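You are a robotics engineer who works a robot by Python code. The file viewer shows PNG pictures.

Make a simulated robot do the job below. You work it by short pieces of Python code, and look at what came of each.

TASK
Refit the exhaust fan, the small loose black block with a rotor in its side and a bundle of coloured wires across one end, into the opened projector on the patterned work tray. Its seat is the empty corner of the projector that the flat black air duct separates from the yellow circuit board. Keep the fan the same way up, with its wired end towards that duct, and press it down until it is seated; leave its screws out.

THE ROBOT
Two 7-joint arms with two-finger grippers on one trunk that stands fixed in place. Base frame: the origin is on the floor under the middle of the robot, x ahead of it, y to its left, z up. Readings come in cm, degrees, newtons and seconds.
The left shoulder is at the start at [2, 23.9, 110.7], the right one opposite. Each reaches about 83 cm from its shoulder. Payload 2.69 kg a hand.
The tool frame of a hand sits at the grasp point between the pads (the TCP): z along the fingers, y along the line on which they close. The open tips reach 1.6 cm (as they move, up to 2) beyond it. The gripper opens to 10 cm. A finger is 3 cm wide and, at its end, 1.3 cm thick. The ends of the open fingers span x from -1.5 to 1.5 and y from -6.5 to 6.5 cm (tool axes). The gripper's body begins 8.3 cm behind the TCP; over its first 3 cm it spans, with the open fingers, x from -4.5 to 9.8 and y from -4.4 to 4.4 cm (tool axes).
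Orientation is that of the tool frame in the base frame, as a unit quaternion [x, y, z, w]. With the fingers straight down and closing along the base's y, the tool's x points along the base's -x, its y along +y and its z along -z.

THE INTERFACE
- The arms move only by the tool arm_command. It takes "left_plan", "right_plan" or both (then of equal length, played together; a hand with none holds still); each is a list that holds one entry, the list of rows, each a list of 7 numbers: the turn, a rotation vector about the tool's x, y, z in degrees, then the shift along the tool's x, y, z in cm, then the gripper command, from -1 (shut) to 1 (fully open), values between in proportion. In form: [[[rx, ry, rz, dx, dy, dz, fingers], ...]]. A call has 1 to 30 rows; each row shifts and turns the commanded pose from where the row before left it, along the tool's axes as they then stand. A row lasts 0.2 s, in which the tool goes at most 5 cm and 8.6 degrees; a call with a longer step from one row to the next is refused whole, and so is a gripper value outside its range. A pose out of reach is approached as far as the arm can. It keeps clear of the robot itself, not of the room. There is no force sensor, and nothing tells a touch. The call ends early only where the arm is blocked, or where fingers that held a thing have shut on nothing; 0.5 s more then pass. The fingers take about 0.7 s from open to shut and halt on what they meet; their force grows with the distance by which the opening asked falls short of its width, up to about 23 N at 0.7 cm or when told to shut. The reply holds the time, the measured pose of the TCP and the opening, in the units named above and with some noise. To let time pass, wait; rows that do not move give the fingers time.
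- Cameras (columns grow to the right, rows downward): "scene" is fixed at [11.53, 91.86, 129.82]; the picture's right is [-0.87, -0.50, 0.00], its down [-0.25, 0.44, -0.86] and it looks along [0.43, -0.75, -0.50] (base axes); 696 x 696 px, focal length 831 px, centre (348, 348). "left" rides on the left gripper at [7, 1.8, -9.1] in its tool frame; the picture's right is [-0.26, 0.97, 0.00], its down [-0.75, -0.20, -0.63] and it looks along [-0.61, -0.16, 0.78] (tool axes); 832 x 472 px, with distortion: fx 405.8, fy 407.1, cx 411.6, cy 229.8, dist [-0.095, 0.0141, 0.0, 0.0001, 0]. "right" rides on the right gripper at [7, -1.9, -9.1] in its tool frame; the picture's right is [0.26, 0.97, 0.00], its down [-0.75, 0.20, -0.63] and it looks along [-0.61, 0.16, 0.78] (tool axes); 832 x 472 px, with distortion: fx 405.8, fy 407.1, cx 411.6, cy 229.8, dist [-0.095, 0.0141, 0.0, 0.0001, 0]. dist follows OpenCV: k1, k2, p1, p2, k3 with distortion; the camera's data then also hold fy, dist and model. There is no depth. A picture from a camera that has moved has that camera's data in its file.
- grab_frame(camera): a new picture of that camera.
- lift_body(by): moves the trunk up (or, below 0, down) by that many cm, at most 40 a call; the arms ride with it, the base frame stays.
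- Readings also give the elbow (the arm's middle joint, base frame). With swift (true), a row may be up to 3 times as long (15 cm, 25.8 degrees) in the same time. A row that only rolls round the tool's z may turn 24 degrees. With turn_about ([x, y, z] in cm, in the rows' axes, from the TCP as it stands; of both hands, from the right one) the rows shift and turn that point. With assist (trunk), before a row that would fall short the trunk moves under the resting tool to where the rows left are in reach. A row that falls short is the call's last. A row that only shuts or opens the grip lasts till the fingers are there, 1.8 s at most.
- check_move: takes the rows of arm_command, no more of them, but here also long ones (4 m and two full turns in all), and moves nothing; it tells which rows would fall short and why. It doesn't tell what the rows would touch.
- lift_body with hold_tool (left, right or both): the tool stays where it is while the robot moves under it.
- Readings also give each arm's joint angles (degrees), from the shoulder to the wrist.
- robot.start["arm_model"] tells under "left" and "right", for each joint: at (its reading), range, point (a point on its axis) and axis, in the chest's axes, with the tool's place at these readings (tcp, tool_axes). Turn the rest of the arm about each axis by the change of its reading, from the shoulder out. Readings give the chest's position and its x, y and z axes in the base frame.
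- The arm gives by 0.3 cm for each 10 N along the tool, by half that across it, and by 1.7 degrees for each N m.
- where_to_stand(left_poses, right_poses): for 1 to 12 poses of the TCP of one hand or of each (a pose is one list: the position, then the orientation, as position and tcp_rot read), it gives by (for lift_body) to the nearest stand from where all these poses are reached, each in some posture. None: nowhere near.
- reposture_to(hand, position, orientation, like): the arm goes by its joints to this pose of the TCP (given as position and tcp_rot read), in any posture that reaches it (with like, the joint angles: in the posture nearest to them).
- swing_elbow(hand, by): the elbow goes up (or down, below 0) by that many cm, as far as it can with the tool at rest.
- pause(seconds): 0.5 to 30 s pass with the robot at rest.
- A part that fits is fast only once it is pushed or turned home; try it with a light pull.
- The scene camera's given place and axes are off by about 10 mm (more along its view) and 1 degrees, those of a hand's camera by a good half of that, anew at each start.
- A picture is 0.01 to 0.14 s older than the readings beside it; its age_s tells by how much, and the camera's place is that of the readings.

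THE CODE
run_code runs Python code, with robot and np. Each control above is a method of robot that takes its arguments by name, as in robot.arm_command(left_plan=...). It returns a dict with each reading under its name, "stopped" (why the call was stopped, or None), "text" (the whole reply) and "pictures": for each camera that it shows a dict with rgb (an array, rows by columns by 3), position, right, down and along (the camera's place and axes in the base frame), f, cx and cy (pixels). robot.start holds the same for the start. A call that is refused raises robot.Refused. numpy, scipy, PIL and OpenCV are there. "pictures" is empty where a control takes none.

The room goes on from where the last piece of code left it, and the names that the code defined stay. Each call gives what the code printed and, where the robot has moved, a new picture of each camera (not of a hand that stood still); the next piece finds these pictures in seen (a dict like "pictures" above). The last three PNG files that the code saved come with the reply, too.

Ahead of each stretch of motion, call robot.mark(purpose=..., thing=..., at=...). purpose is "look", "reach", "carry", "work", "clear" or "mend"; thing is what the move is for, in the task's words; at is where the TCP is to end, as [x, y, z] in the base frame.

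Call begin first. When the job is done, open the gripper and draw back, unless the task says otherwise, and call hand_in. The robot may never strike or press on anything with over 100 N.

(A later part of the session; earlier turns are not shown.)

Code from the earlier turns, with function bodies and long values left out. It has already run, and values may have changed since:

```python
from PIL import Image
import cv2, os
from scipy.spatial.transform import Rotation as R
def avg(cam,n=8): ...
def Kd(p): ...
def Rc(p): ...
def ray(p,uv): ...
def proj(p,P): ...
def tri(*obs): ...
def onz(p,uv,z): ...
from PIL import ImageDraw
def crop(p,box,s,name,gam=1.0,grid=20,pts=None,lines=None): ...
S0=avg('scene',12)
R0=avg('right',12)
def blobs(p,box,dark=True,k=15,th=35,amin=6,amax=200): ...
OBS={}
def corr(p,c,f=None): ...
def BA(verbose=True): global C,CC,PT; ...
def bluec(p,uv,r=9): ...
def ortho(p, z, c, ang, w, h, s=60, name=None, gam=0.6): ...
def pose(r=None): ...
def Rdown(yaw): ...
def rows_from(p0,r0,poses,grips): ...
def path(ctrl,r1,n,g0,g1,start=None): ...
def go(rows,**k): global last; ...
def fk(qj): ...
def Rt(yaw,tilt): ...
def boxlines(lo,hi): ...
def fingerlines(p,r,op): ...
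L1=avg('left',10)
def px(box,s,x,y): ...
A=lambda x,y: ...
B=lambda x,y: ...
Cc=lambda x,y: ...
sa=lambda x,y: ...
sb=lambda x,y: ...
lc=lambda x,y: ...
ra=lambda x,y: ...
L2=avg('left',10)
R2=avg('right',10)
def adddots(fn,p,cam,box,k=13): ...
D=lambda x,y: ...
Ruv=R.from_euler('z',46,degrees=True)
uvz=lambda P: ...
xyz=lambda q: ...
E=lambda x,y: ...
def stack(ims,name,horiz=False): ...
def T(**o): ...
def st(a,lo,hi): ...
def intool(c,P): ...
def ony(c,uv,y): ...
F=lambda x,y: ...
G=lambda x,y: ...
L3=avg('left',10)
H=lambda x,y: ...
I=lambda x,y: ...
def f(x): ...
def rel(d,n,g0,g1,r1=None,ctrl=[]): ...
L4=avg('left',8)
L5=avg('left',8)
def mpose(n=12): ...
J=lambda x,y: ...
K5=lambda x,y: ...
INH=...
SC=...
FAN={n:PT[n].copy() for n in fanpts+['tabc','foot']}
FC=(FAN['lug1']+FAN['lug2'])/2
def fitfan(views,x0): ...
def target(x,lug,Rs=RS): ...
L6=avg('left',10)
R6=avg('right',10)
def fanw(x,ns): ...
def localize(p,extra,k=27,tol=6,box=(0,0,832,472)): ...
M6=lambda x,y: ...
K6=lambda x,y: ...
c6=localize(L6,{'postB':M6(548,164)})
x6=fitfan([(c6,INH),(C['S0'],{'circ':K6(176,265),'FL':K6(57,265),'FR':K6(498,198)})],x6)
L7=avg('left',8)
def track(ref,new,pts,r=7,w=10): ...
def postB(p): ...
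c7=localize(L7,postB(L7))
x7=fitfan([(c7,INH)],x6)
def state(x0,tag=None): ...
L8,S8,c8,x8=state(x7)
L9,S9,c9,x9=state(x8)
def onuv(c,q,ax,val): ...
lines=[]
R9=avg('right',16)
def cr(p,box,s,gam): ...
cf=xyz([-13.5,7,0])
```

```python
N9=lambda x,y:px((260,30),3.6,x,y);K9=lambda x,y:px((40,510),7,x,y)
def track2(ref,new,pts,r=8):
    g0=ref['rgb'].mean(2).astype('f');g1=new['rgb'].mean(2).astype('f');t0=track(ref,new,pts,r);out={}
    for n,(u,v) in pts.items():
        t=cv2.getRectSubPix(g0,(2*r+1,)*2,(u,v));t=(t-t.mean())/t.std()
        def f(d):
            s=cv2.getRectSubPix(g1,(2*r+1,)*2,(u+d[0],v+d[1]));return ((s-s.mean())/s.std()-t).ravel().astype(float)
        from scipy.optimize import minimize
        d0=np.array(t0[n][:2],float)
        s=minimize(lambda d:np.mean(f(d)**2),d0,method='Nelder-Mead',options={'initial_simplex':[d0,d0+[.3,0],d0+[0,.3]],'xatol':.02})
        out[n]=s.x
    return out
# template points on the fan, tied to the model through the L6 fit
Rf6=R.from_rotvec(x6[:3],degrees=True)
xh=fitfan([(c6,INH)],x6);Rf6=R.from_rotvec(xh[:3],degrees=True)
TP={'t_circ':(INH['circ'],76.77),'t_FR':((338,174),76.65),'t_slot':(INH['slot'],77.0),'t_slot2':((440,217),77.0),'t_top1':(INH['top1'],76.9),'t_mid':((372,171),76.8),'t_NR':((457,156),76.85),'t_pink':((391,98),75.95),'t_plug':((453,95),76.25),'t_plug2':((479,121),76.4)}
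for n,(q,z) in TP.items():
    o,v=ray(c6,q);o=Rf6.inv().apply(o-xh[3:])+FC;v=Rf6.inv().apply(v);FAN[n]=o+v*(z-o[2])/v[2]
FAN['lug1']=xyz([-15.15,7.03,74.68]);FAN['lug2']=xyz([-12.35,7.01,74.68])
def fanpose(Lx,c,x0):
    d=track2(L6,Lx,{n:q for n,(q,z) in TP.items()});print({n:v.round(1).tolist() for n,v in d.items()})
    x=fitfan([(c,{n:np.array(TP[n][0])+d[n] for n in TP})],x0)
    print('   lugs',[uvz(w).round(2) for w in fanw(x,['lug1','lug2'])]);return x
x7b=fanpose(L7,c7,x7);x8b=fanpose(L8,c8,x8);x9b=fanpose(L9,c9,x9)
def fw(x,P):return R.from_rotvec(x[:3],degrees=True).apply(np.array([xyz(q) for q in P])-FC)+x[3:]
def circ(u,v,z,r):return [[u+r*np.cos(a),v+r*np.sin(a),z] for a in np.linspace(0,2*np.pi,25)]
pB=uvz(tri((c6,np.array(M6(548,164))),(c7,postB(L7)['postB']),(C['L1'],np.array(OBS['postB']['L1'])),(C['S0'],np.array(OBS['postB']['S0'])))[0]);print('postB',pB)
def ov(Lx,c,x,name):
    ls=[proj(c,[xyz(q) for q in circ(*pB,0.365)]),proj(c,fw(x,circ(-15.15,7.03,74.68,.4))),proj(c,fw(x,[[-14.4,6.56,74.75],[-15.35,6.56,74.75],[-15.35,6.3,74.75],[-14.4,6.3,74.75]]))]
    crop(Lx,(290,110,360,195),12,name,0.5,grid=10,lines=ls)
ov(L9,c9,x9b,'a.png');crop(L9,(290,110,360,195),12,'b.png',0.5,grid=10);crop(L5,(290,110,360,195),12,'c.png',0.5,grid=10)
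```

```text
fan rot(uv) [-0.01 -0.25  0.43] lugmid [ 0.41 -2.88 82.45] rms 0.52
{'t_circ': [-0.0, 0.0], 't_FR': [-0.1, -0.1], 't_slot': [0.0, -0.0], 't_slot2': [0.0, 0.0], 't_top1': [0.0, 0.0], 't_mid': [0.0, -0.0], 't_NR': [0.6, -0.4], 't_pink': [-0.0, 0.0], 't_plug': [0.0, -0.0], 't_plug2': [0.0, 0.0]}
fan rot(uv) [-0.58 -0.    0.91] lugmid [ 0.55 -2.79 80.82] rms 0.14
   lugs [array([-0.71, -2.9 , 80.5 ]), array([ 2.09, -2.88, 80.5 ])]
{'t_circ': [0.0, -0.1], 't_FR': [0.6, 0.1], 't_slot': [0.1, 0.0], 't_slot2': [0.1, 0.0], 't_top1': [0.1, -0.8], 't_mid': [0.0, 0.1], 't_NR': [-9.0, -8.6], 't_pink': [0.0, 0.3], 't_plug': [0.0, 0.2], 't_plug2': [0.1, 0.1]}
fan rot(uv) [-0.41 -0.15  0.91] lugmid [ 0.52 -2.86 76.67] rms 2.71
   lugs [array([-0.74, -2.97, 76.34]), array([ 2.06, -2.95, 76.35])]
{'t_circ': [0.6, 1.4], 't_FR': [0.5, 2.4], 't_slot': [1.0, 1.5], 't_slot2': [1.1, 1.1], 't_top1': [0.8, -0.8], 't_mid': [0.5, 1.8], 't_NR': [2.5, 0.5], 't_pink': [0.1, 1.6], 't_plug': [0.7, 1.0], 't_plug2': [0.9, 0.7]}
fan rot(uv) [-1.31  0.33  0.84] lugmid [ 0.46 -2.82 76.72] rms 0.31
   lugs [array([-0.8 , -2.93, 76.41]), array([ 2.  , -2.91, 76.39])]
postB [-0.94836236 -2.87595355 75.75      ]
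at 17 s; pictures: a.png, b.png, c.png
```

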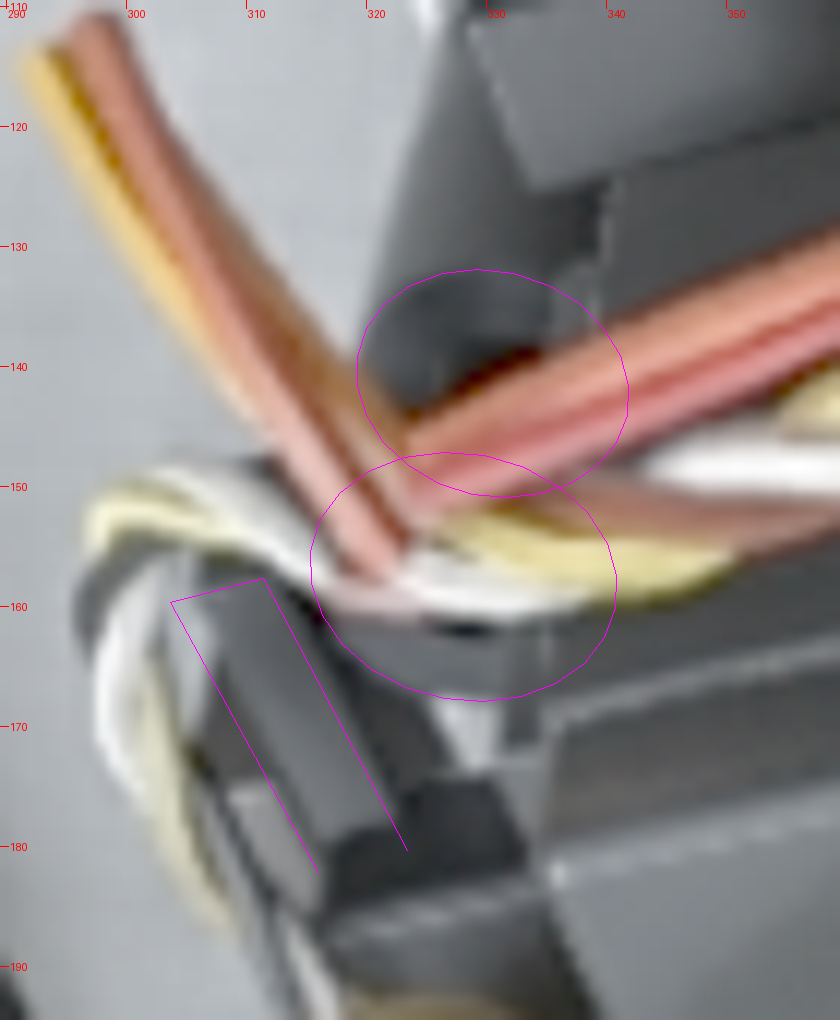

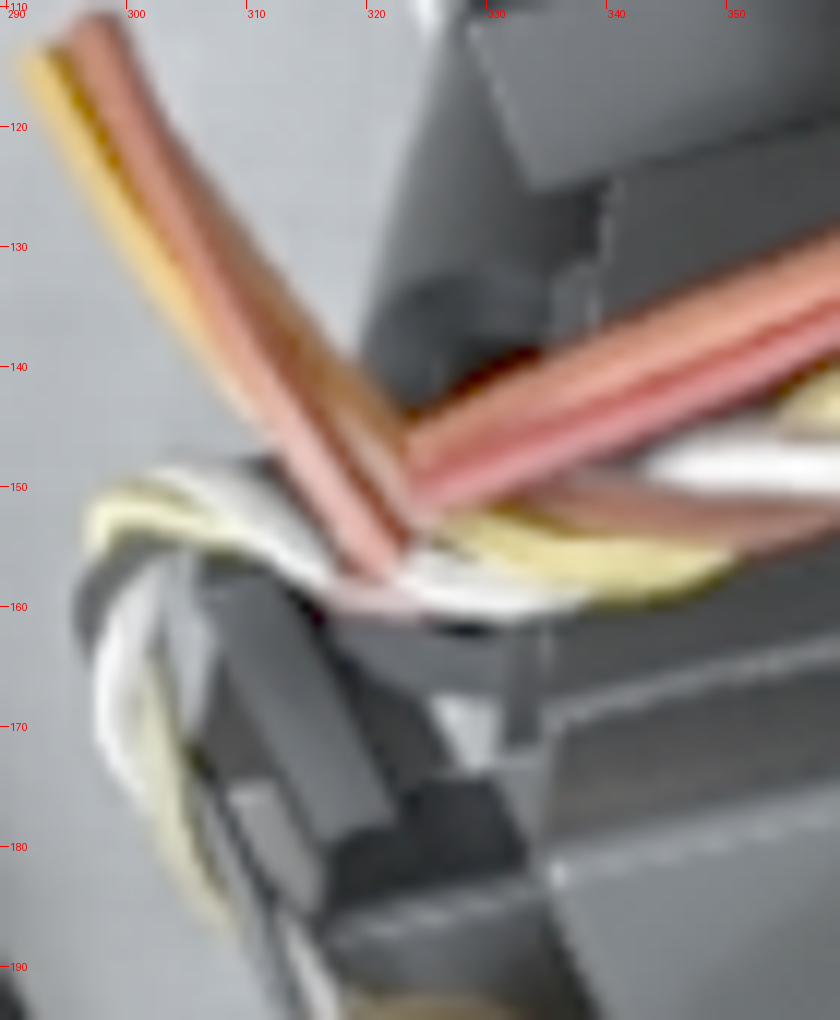

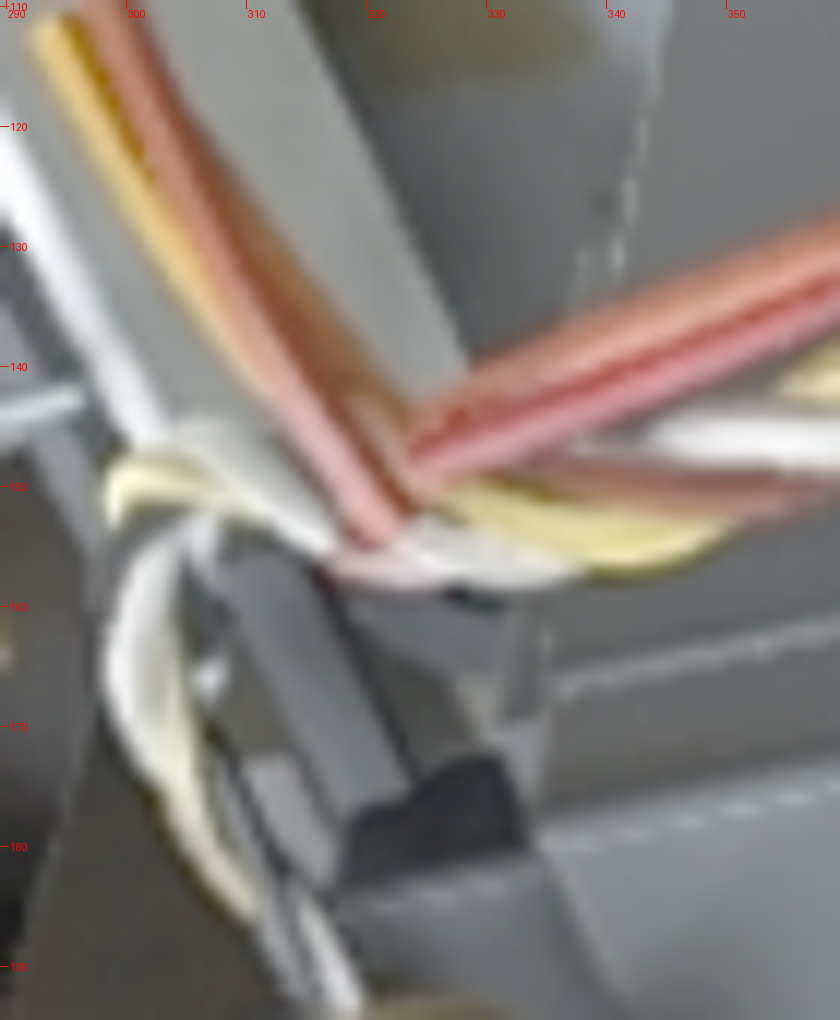

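```python
cf=xyz([3.5,-1.5,0])
stack([np.concatenate([np.array(ortho(C[f],z,cf,46,8,8,45,gam=1.0)) for f in('L1','L2','R0')],1) for z in(70.9,71.4,71.9)],'a.png')
print(T(L1=B(660,825),L2=E(495,778)))
for z in np.arange(70.5,72.8,0.15):
    a,b=[np.array(ortho(C[f],z,xyz([4.9-(z-71.4)*1.0,-1.2,0]),46,1.9,1.9,30,gam=1.0))[14:,14:,2].astype(float) for f in('L1','L2')]
    m=(a>0)&(b>0);print(round(z,2),np.corrcoef(a[m],b[m])[0,1].round(3))
crop(S0,(55,535,175,630),10,'b.png',0.8,grid=10)
c=corr(R9,CC['right']);d=np.array(track(R2,R9,{'a':OBS['dot20']['R2']})['a'][:2])+OBS['dot20']['R2']-proj(c,PT['dot20'])[0]
ls=[proj(c,[xyz(q) for q in circ(*pp,0.365)])+d for pp in(pB,pB+[2.8,0,0])]+[proj(c,fw(x9b,circ(u,7.03,74.68,.4)))+d for u in(-15.15,-12.35)]+[proj(c,fw(x9b,L))+d for L in boxlines([-15.35,6.3,74.2],[-11.6,6.55,74.75])+boxlines([-15.78,7.62,70.4],[-9.63,7.62,76.7])]
crop(R9,(785,290,832,360),16,'c.png',0.5,grid=10,lines=ls)
```

```text
(array([ 5.43, -2.07, 71.53]), [[-0.4, -0.1], [0.5, 0.1]])
70.5 0.198
70.65 0.357
70.8 0.691
70.95 0.913
71.1 0.943
71.25 0.966
71.4 0.981
71.55 0.986
71.7 0.972
71.85 0.939
72.0 0.894
72.15 0.84
72.3 0.788
72.45 0.75
72.6 0.725
72.75 0.715
at 17 s; pictures: a.png, b.png, c.png
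```

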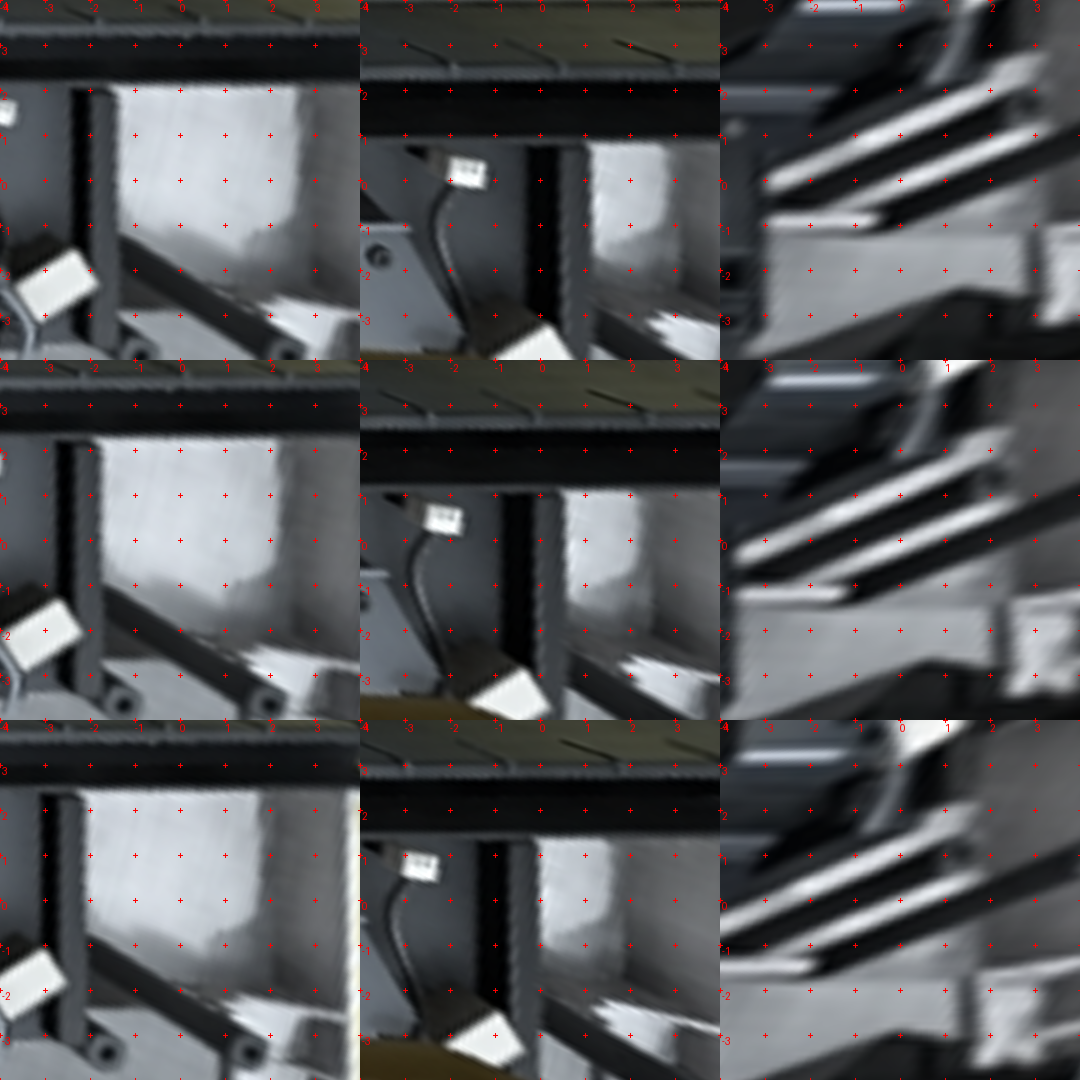

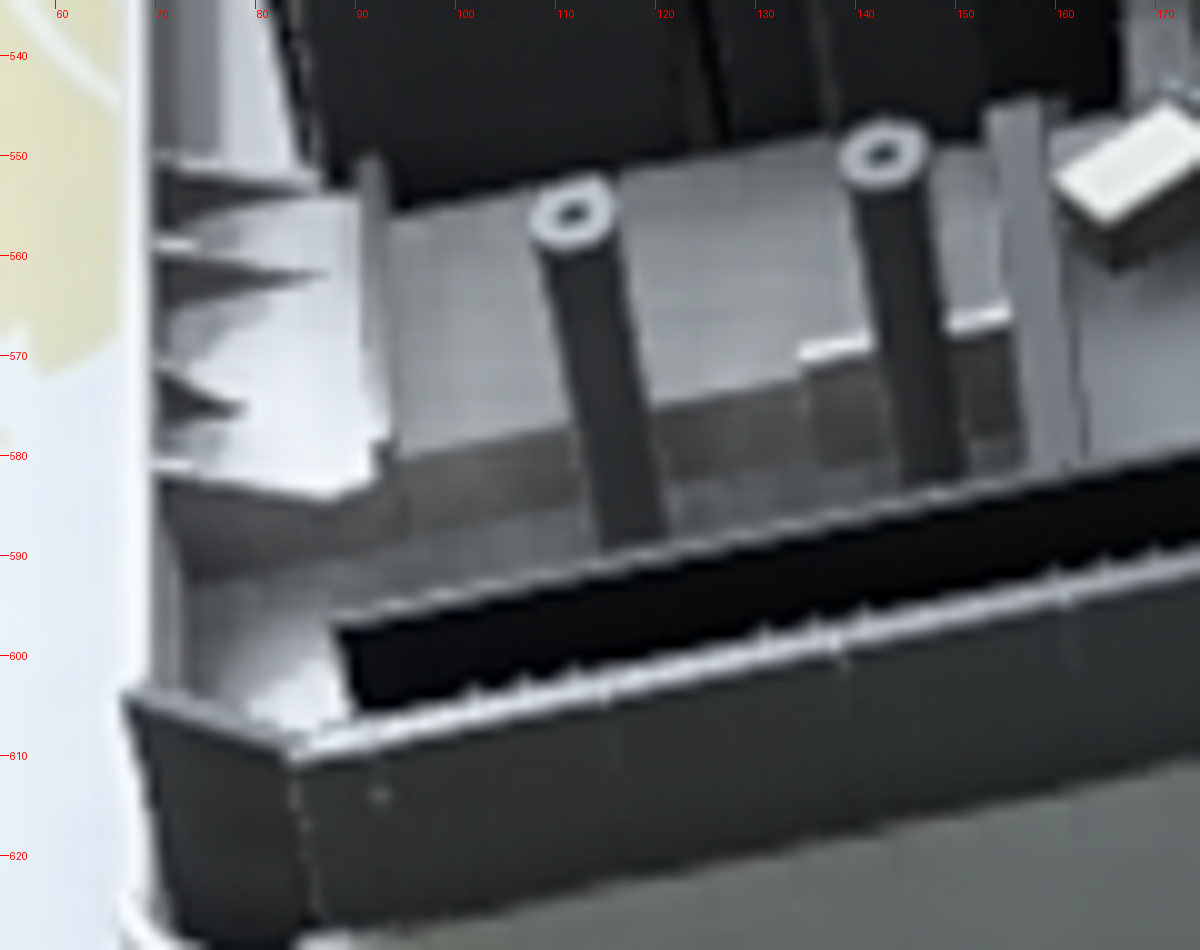

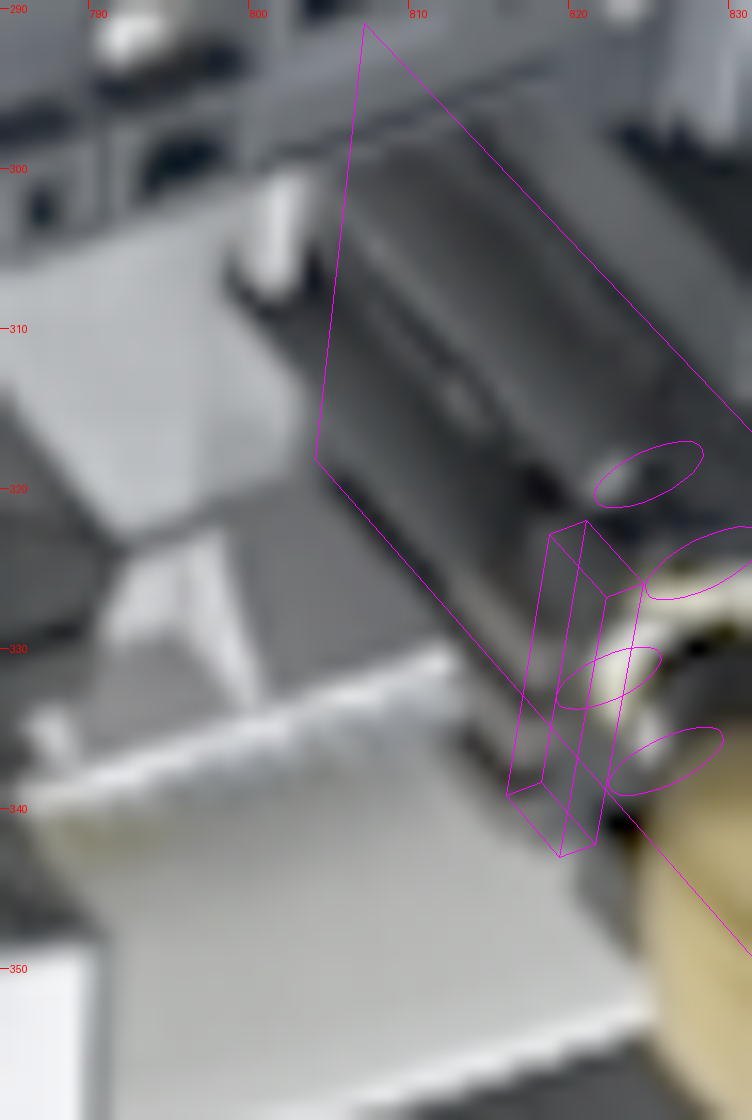

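```python
del TP['t_NR']
robot.mark(purpose="mend",thing="exhaust fan",at=(pose()[0]+Ruv.apply([-0.18,0,0.25])).tolist())
go(rel([-0.18,0.02,1.4],3,-1,-1,ctrl=[[0,0,1.1]]))
def state(x0):
    Lx=avg('left',8);Sx=avg('scene',8);print('tcp',uvz(pose()[0]).round(2))
    print('projector',{k:tuple(map(float,v)) for k,v in track(S0,Sx,{'cap':OBS['cap']['S0'],'dscrew':OBS['dscrew']['S0'],'corner':(75,630)}).items()})
    c=localize(Lx,{});print('cam',uvz(c['position']).round(2));x=fanpose(Lx,c,x0)
    ls=[proj(c,[xyz(q) for q in circ(*pB,0.365)]),proj(c,fw(x,circ(-15.15,7.03,74.68,.4)))]
    crop(Lx,(260,30,560,330),3.6,'b.png',0.5,grid=10,lines=ls)
    crop(Sx,(40,510,190,660),7,'a.png',0.55,grid=10,pts=proj(C['S0'],fanw(x,list(SC))))
    return Lx,Sx,c,x
L10,S10,c10,x10=state(x9b)
```

```text
stopped None t 17.5 pos [56.08, 53.75, 79.16] eul [47.   -7.13  0.28] open 3.81 j [117.3, 21.1, -23.1, 54.5, 11.4, -54.4, 12.9] chest [1.82, 0.03, 100.62]
tcp [ 0.57 -0.95 79.16]
projector {'cap': (0.0, 0.0, 1.0), 'dscrew': (0.0, 0.0, 1.0), 'corner': (-0.4, -0.2, 0.99)}
loc 16 [-0.03 -0.18 -0.   -0.08  0.12 -0.01] rms 0.1 {}
cam [-7.72  0.99 86.96]
{'t_circ': [0.6, 1.5], 't_FR': [0.5, 2.4], 't_slot': [0.9, 1.5], 't_slot2': [0.9, 1.1], 't_top1': [0.7, -0.7], 't_mid': [0.4, 1.8], 't_pink': [0.3, 1.6], 't_plug': [0.7, 1.0], 't_plug2': [0.8, 0.7]}
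fan rot(uv) [-0.67  0.57  0.95] lugmid [ 0.38 -2.85 76.76] rms 0.16
   lugs [array([-0.89, -2.96, 76.46]), array([ 1.91, -2.94, 76.43])]
at 17 s; pictures: scene, b.png, a.png
```

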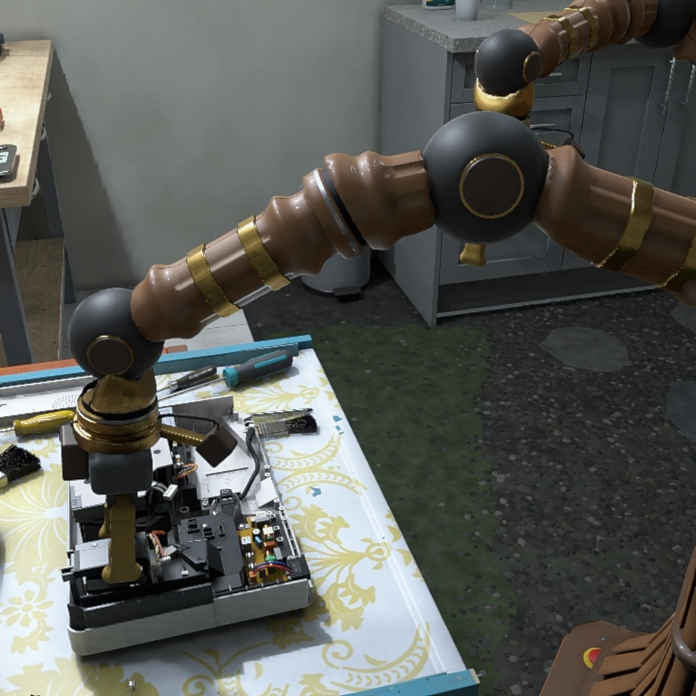

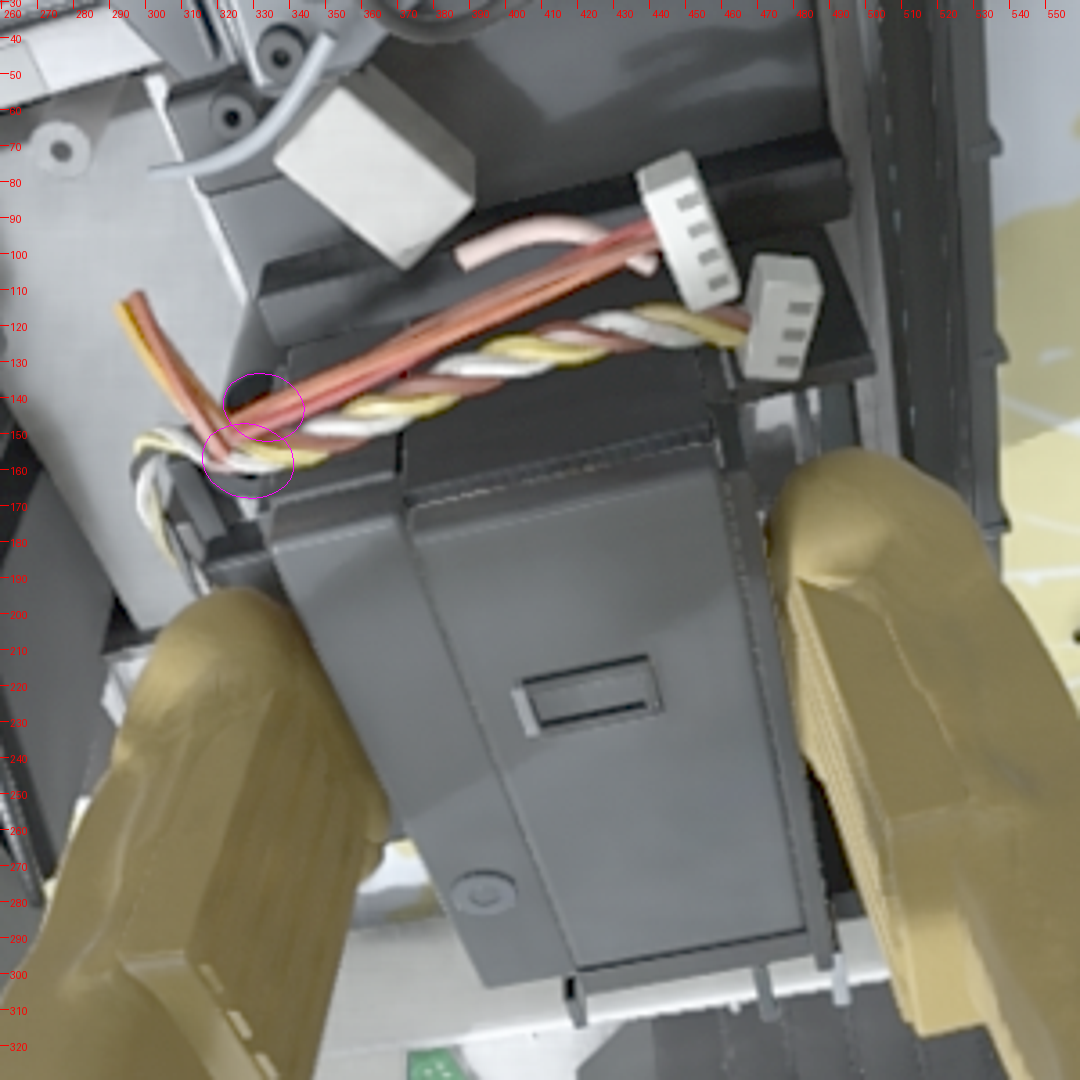

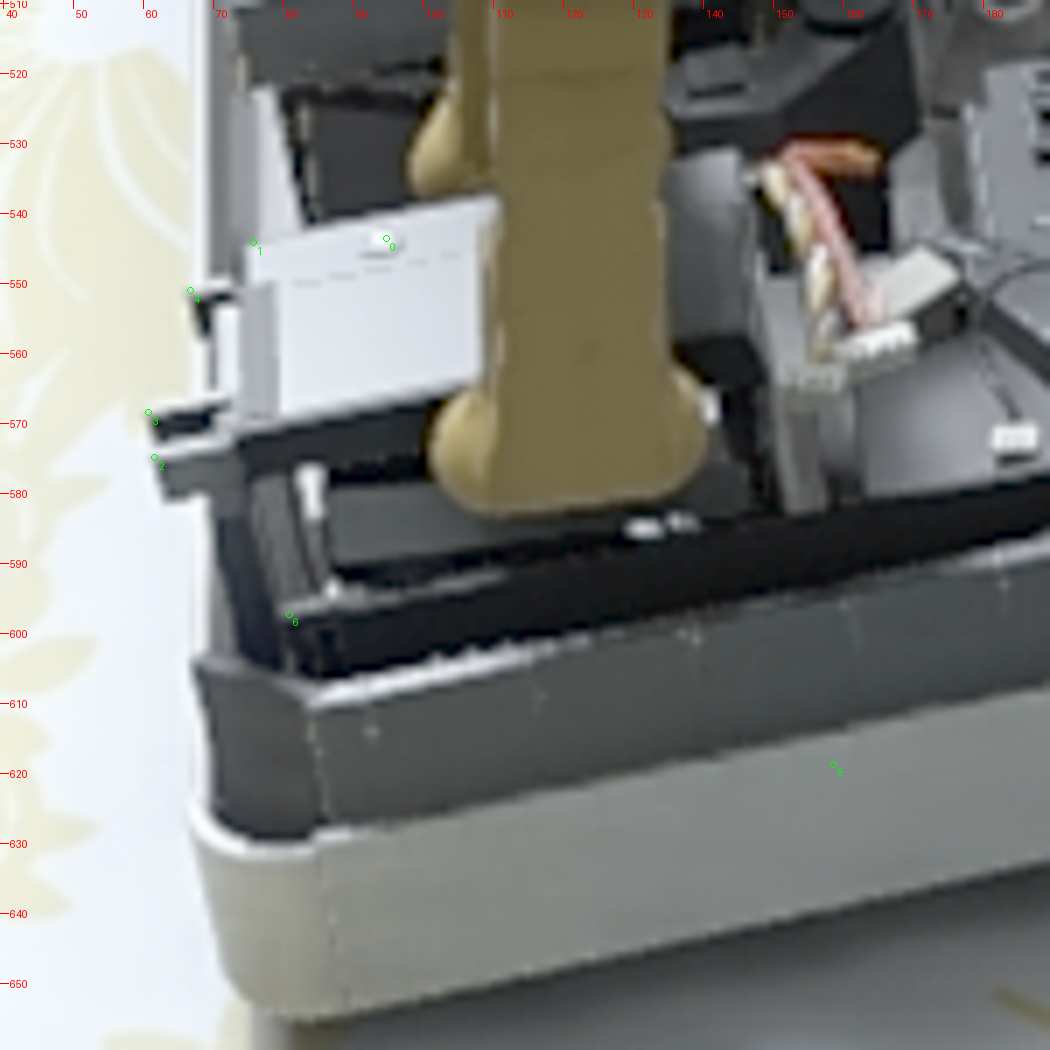

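```python
pt,rt=target(x10,[0.30,-2.79,76.8],R.from_rotvec([0,0,0.8],degrees=True))
robot.mark(purpose="work",thing="exhaust fan",at=(pt-[0,0,0.55]).tolist())
p,r=pose()
rows=rows_from(p,r,[(pt,rt)]+[(pt+Ruv.apply(d),rt) for d in [[0,0,-0.25],[0,0,-0.6],[-0.03,0,-0.95],[-0.08,0.02,-1.2]]],[-1]*5)
go(rows)
L11,S11,c11,x11=state(x10)
```

```text
stopped None t 18.7 pos [55.94, 53.84, 79.01] eul [46.73 -8.19  0.46] open 3.81 j [117.6, 20.7, -23.2, 55.8, 11.3, -52.5, 12.6] chest [1.51, -0.09, 100.67]
tcp [ 0.54 -0.79 79.01]
projector {'cap': (0.0, 0.0, 1.0), 'dscrew': (0.0, 0.0, 1.0), 'corner': (-0.4, -0.2, 0.99)}
loc 16 [-0.09 -0.15  0.06 -0.04  0.13  0.07] rms 0.09 {}
cam [-7.94  1.03 86.73]
{'t_circ': [0.8, 1.1], 't_FR': [0.5, 3.1], 't_slot': [1.2, 1.9], 't_slot2': [1.1, 1.4], 't_top1': [0.7, -1.6], 't_mid': [0.5, 2.6], 't_pink': [0.4, 2.2], 't_plug': [-2.0, -5.5], 't_plug2': [1.0, 1.3]}
fan rot(uv) [-1.   -0.11  0.69] lugmid [ 0.32 -2.87 76.7 ] rms 1.69
   lugs [array([-0.94, -2.98, 76.38]), array([ 1.86, -2.97, 76.38])]
at 19 s; pictures: scene, b.png, a.png
```

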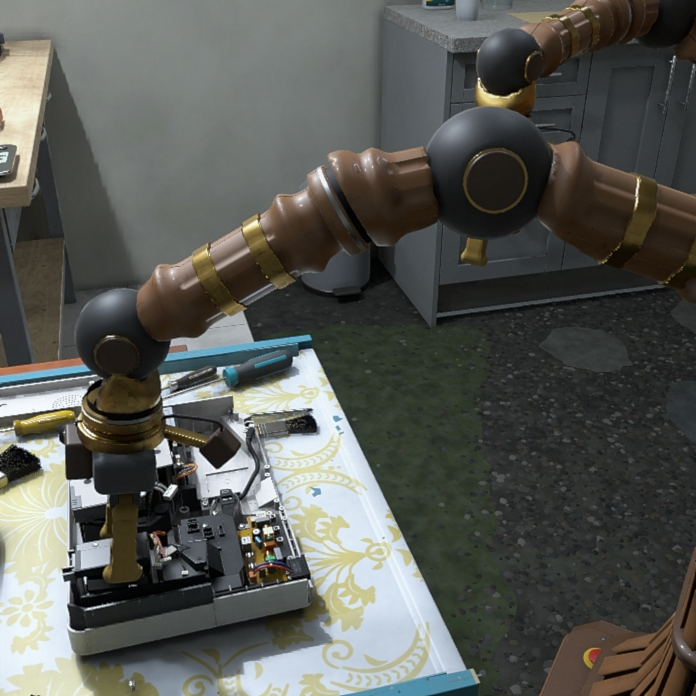

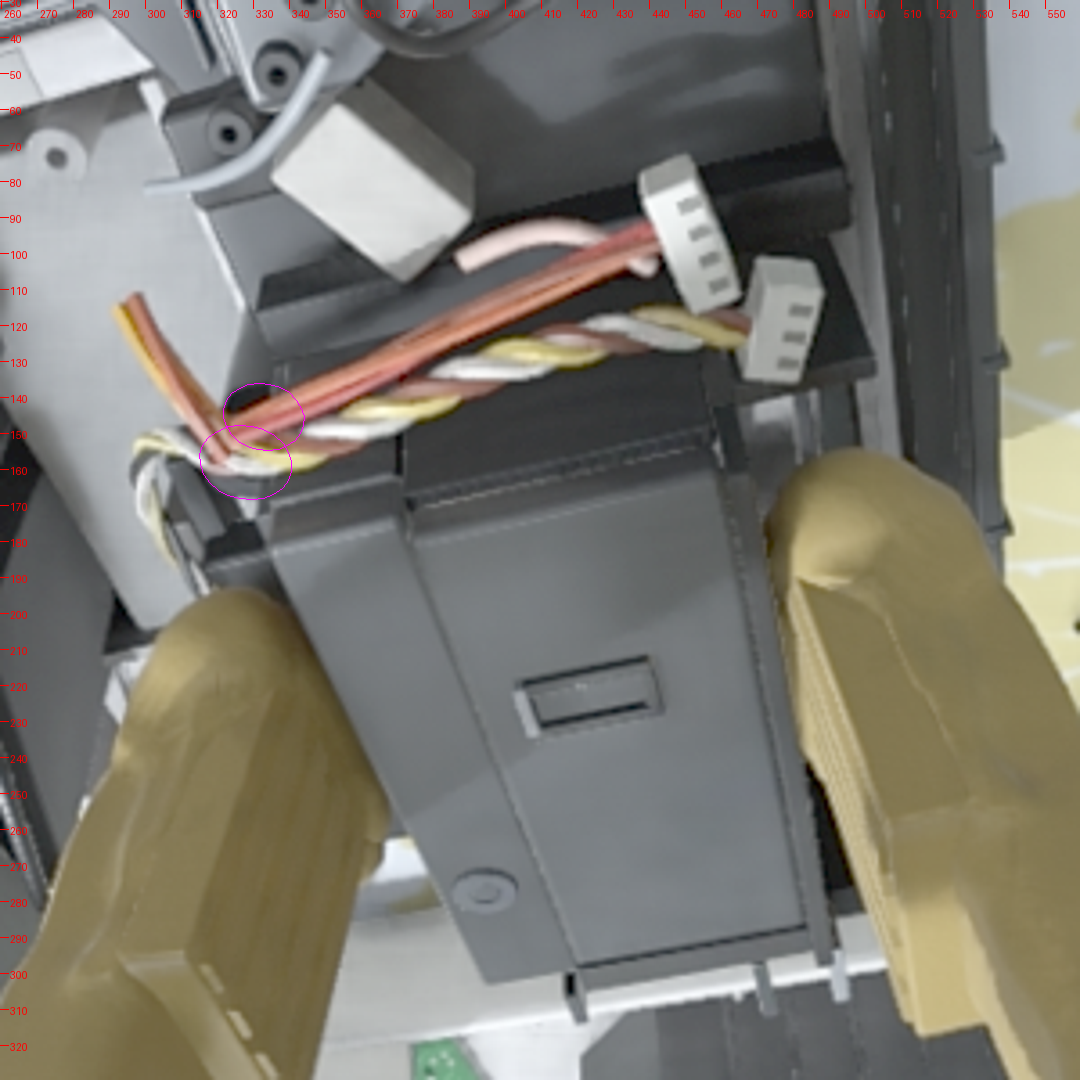

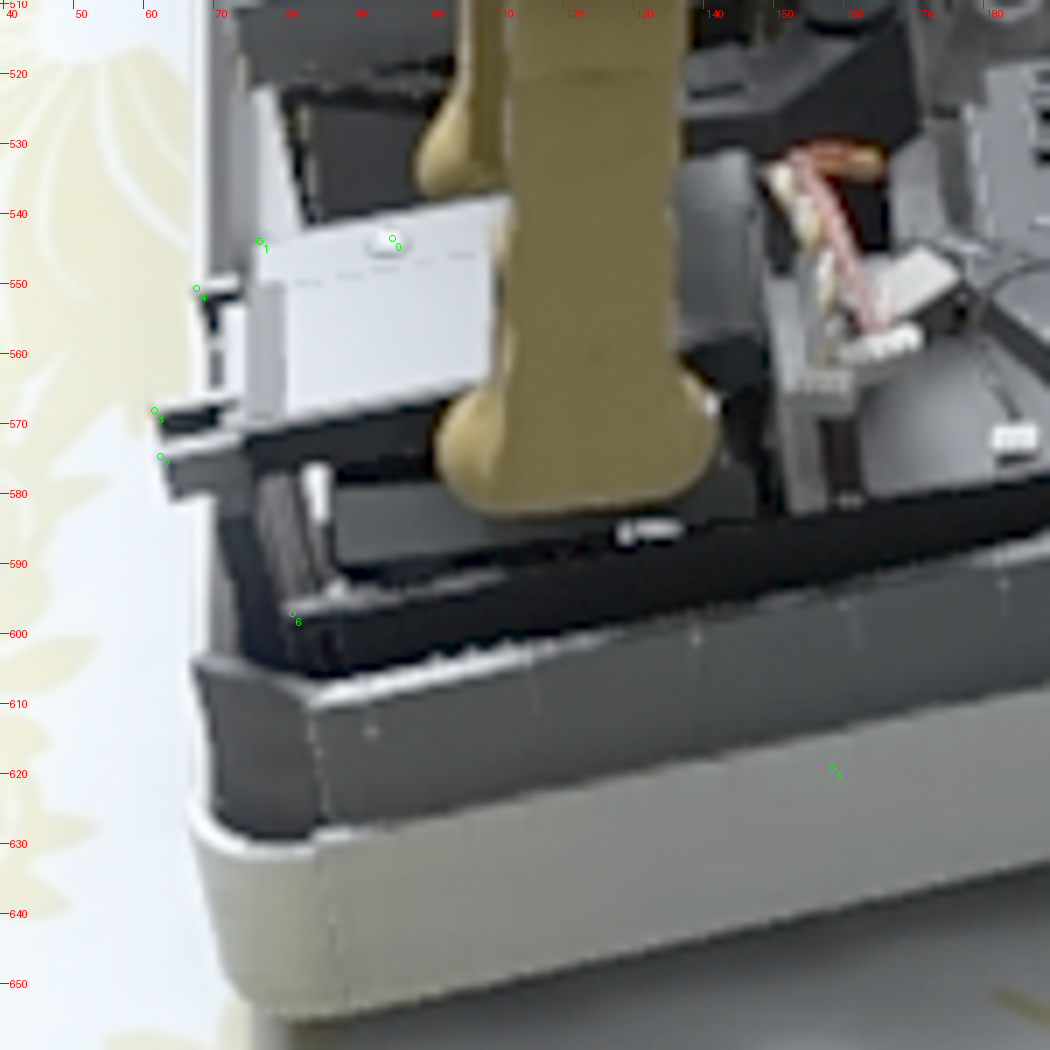

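```python
def infan(c,x):
    M=R.from_rotvec(x[:3],degrees=True).inv();q=dict(c);q['position']=M.apply(c['position']-x[3:])+FC
    for k in('right','down','along'):q[k]=M.apply(c[k])
    return q
f7=infan(c7,x7b);f5=dict(f7);f5['rgb']=L5['rgb'];f4=dict(f7);f4['rgb']=L4['rgb']
print(uvz(f7['position']))
crop(L7,(315,115,355,190),13,'a.png',0.6,grid=5);crop(L4,(315,115,355,190),13,'b.png',0.6,grid=5)
stack([Image.open('a.png'),Image.open('b.png')],'a.png',True)
crop(L3,(320,90,360,150),14,'b.png',0.6,grid=5);crop(L2,(320,10,360,70),14,'c.png',0.6,grid=5)
stack([Image.open('b.png'),Image.open('c.png')],'b.png',True)
ims=[]
for c in(c6,c7,c8,c9,c10,c11):
    im=ortho(c,75.73,xyz(pB),46,2,2,200,gam=0.45);d=ImageDraw.Draw(im);d.ellipse([127,127,273,273],outline=(255,0,255));ims.append(np.array(im))
stack([np.concatenate(ims[:3],1),np.concatenate(ims[3:],1)],'c.png')
```

```text
[-21.92593361  11.13220329  85.26490851]
at 19 s; pictures: a.png, b.png, c.png
```

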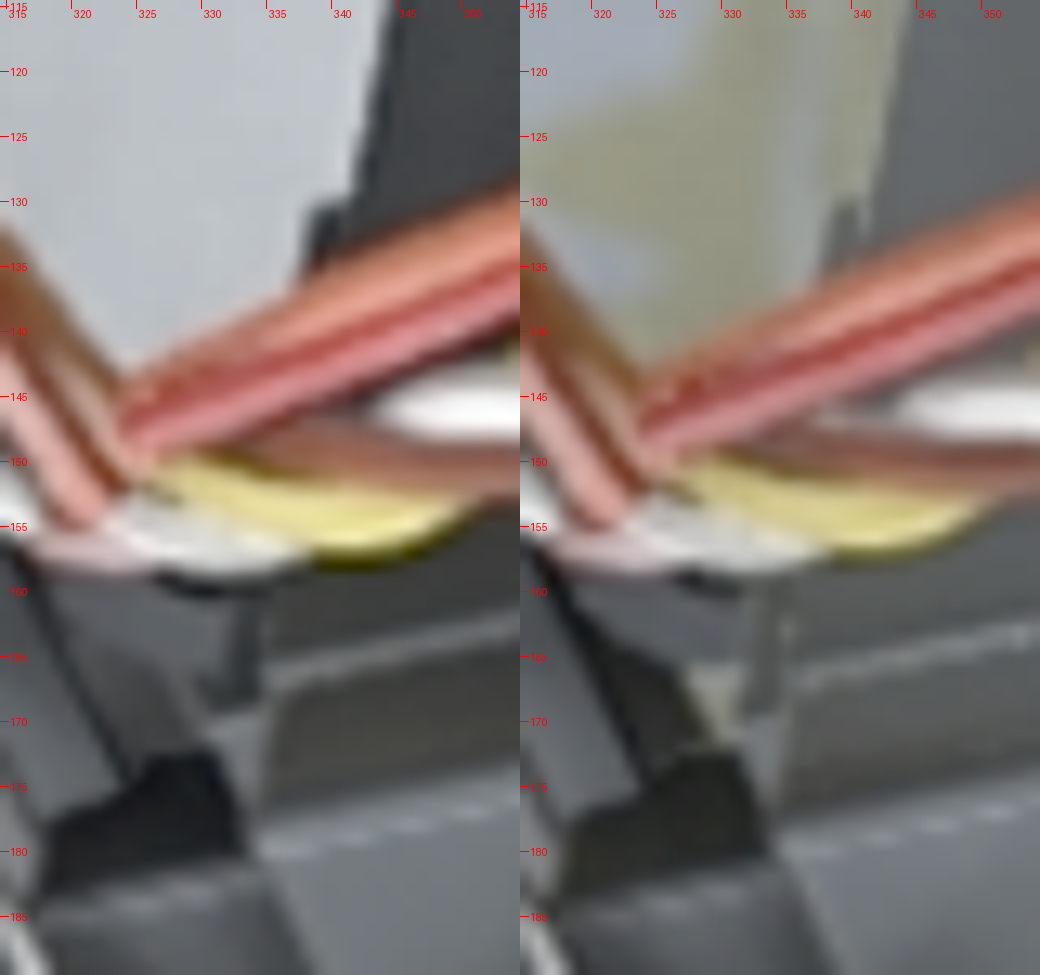

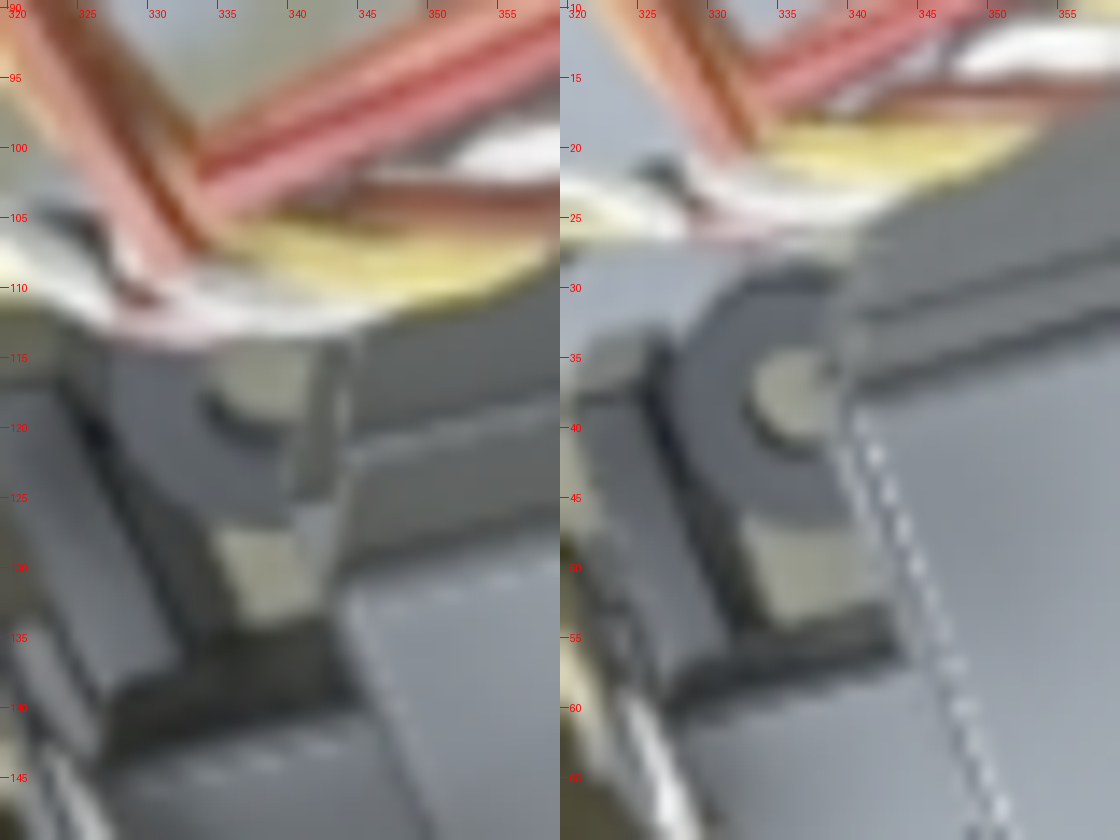

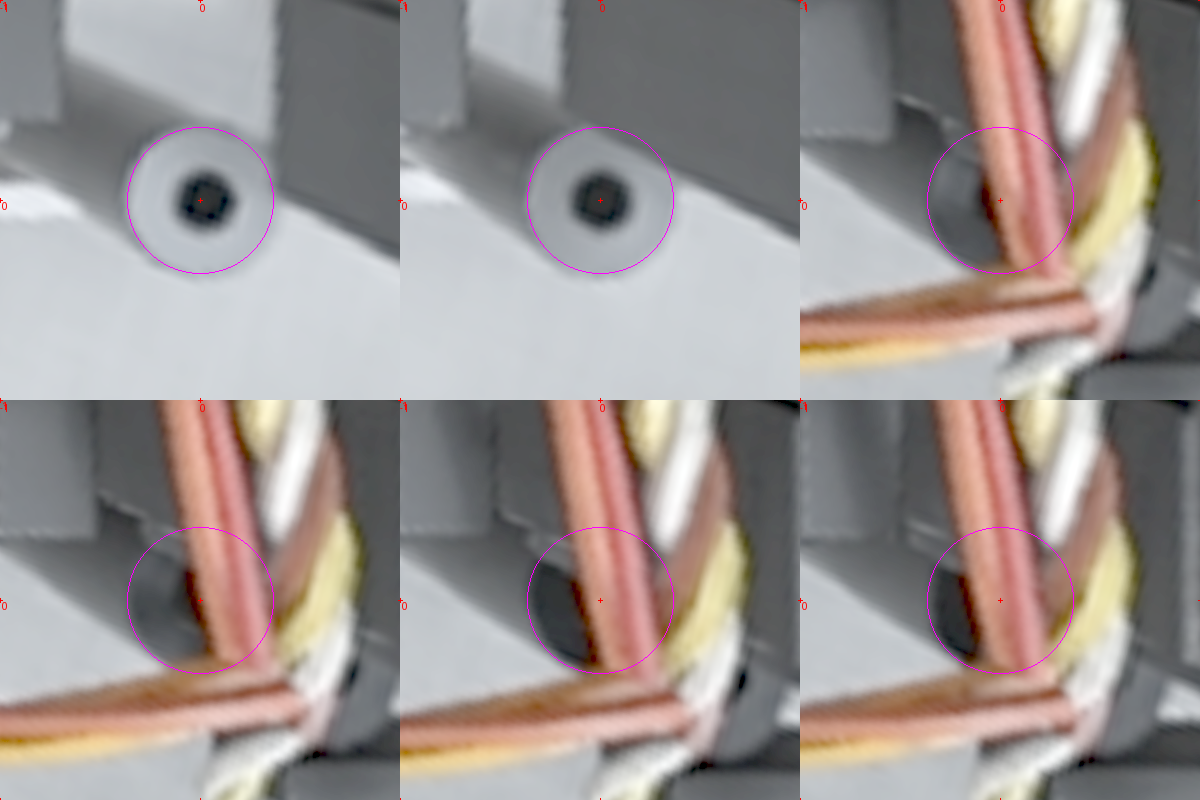

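```python
C['f7']=f7
top,e=T(f7=(330.6,170),L3=(340.5,126));print('plate top',top,e)
for u in(-15.7,-15.6,-15.5,-15.4,-15.3):print(u,onuv(f7,(338.2,130.6),0,u),onuv(f7,(330.6,170),0,u),onuv(C['L3'],(340.5,126),0,u))
print('cross top inner at block',T(f7=(324,175.5),L3=(331.8,137.3),L2=(331.3,56)))
print('cross bottom inner at block',T(f7=(328,172.5),L3=(337.5,134),L2=(334.7,54)))
print('cross top inner end',T(f7=(315.5,156.5),L3=(323.5,117),L2=(325,37.3)))
print('cross bottom end',onuv(C['L2'],(326.5,32.5),0,-15.35))
print('lug1',onuv(C['L2'],(336.7,38),2,74.68),onuv(C['L2'],(327.5,40),2,74.68))
del TP['t_plug']
x11=fanpose(L11,c11,x11)
for x in(x8b,x9b,x11):print([ (uvz(w)-pB).round(2) for w in fw(x,[onuv(f7,(338.2,130.6),0,-15.55)])])
```

```text
plate top [-15.55   7.41  76.03] [[0.2, 0.0], [-0.2, -0.0]]
-15.7 [-15.7    7.5   74.25] [-15.7    7.49  76.25] [-15.7    7.5   76.31]
-15.6 [-15.6    7.44  74.08] [-15.6    7.43  76.1 ] [-15.6    7.44  76.13]
-15.5 [-15.5    7.38  73.9 ] [-15.5    7.37  75.96] [-15.5    7.38  75.95]
-15.4 [-15.4    7.32  73.72] [-15.4    7.31  75.81] [-15.4    7.33  75.76]
-15.3 [-15.3    7.26  73.55] [-15.3    7.25  75.67] [-15.3    7.27  75.58]
cross top inner at block (array([-14.48,   6.53,  74.68]), [[-0.9, 0.1], [0.4, -0.2], [0.3, 0.1]])
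cross bottom inner at block (array([-14.49,   6.7 ,  74.58]), [[-0.0, -0.1], [-0.7, 0.2], [0.6, -0.0]])
cross top inner end (array([-15.35,   6.61,  74.81]), [[-1.4, -0.2], [0.6, 0.2], [0.6, 0.0]])
cross bottom end [-15.35   6.57  74.17]
lug1 [-15.16   7.03  74.68] [-15.18   6.62  74.68]
{'t_circ': [0.8, 1.1], 't_FR': [0.5, 3.1], 't_slot': [1.2, 1.9], 't_slot2': [1.1, 1.4], 't_top1': [0.7, -1.6], 't_mid': [0.5, 2.6], 't_pink': [0.4, 2.2], 't_plug2': [1.0, 1.3]}
fan rot(uv) [-0.73  0.12  0.57] lugmid [ 0.31 -2.86 76.69] rms 0.19
   lugs [array([-0.95, -2.96, 76.38]), array([ 1.85, -2.96, 76.37])]
[array([-0.2 ,  0.27, -0.1 ])]
[array([-0.26,  0.3 , -0.04])]
[array([-0.41,  0.28, -0.07])]
at 19 s; pictures: none, as the robot has not moved
```

```python
robot.mark(purpose="work",thing="exhaust fan",at=(pose()[0]+Ruv.apply([0,0.15,-0.5])).tolist())
p,r=pose()
rows=rows_from(p,r,[(p+Ruv.apply(d),r) for d in [[0.02,0.03,0.45],[0.04,0.07,0.85],[0.04,0.12,0.85],[0.04,0.17,0.85]]],[-1]*4)
go(rows)
L12,S12,c12,x12=state(x11)
PL=onuv(f7,(338.2,130.6),0,-15.58)
print('plate vs post',(uvz(fw(x12,[PL])[0])-pB).round(2))
```

```text
stopped None t 19.5 pos [55.78, 53.59, 79.1] eul [46.65 -7.91  0.09] open 3.81 j [118.3, 20.8, -23.2, 56.8, 11.3, -52.1, 12.3] chest [1.77, 0.07, 100.66]
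tcp [ 0.25 -0.85 79.1 ]
projector {'cap': (0.0, 0.0, 1.0), 'dscrew': (0.0, 0.0, 1.0), 'corner': (-0.4, -0.2, 0.99)}
loc 16 [ 0.01 -0.11  0.08 -0.17  0.16  0.03] rms 0.09 {}
cam [-8.    1.11 86.74]
{'t_circ': [0.6, 1.1], 't_FR': [0.4, 3.2], 't_slot': [1.0, 1.9], 't_slot2': [0.9, 1.4], 't_top1': [0.6, -1.6], 't_mid': [0.4, 2.7], 't_pink': [0.4, 2.2], 't_plug2': [0.9, 1.4]}
fan rot(uv) [-0.94  0.4   0.47] lugmid [ 0.2  -2.84 76.69] rms 0.19
   lugs [array([-1.07, -2.94, 76.38]), array([ 1.73, -2.94, 76.36])]
plate vs post [-0.56  0.32 -0.01]
at 20 s; pictures: scene, b.png, a.png
```

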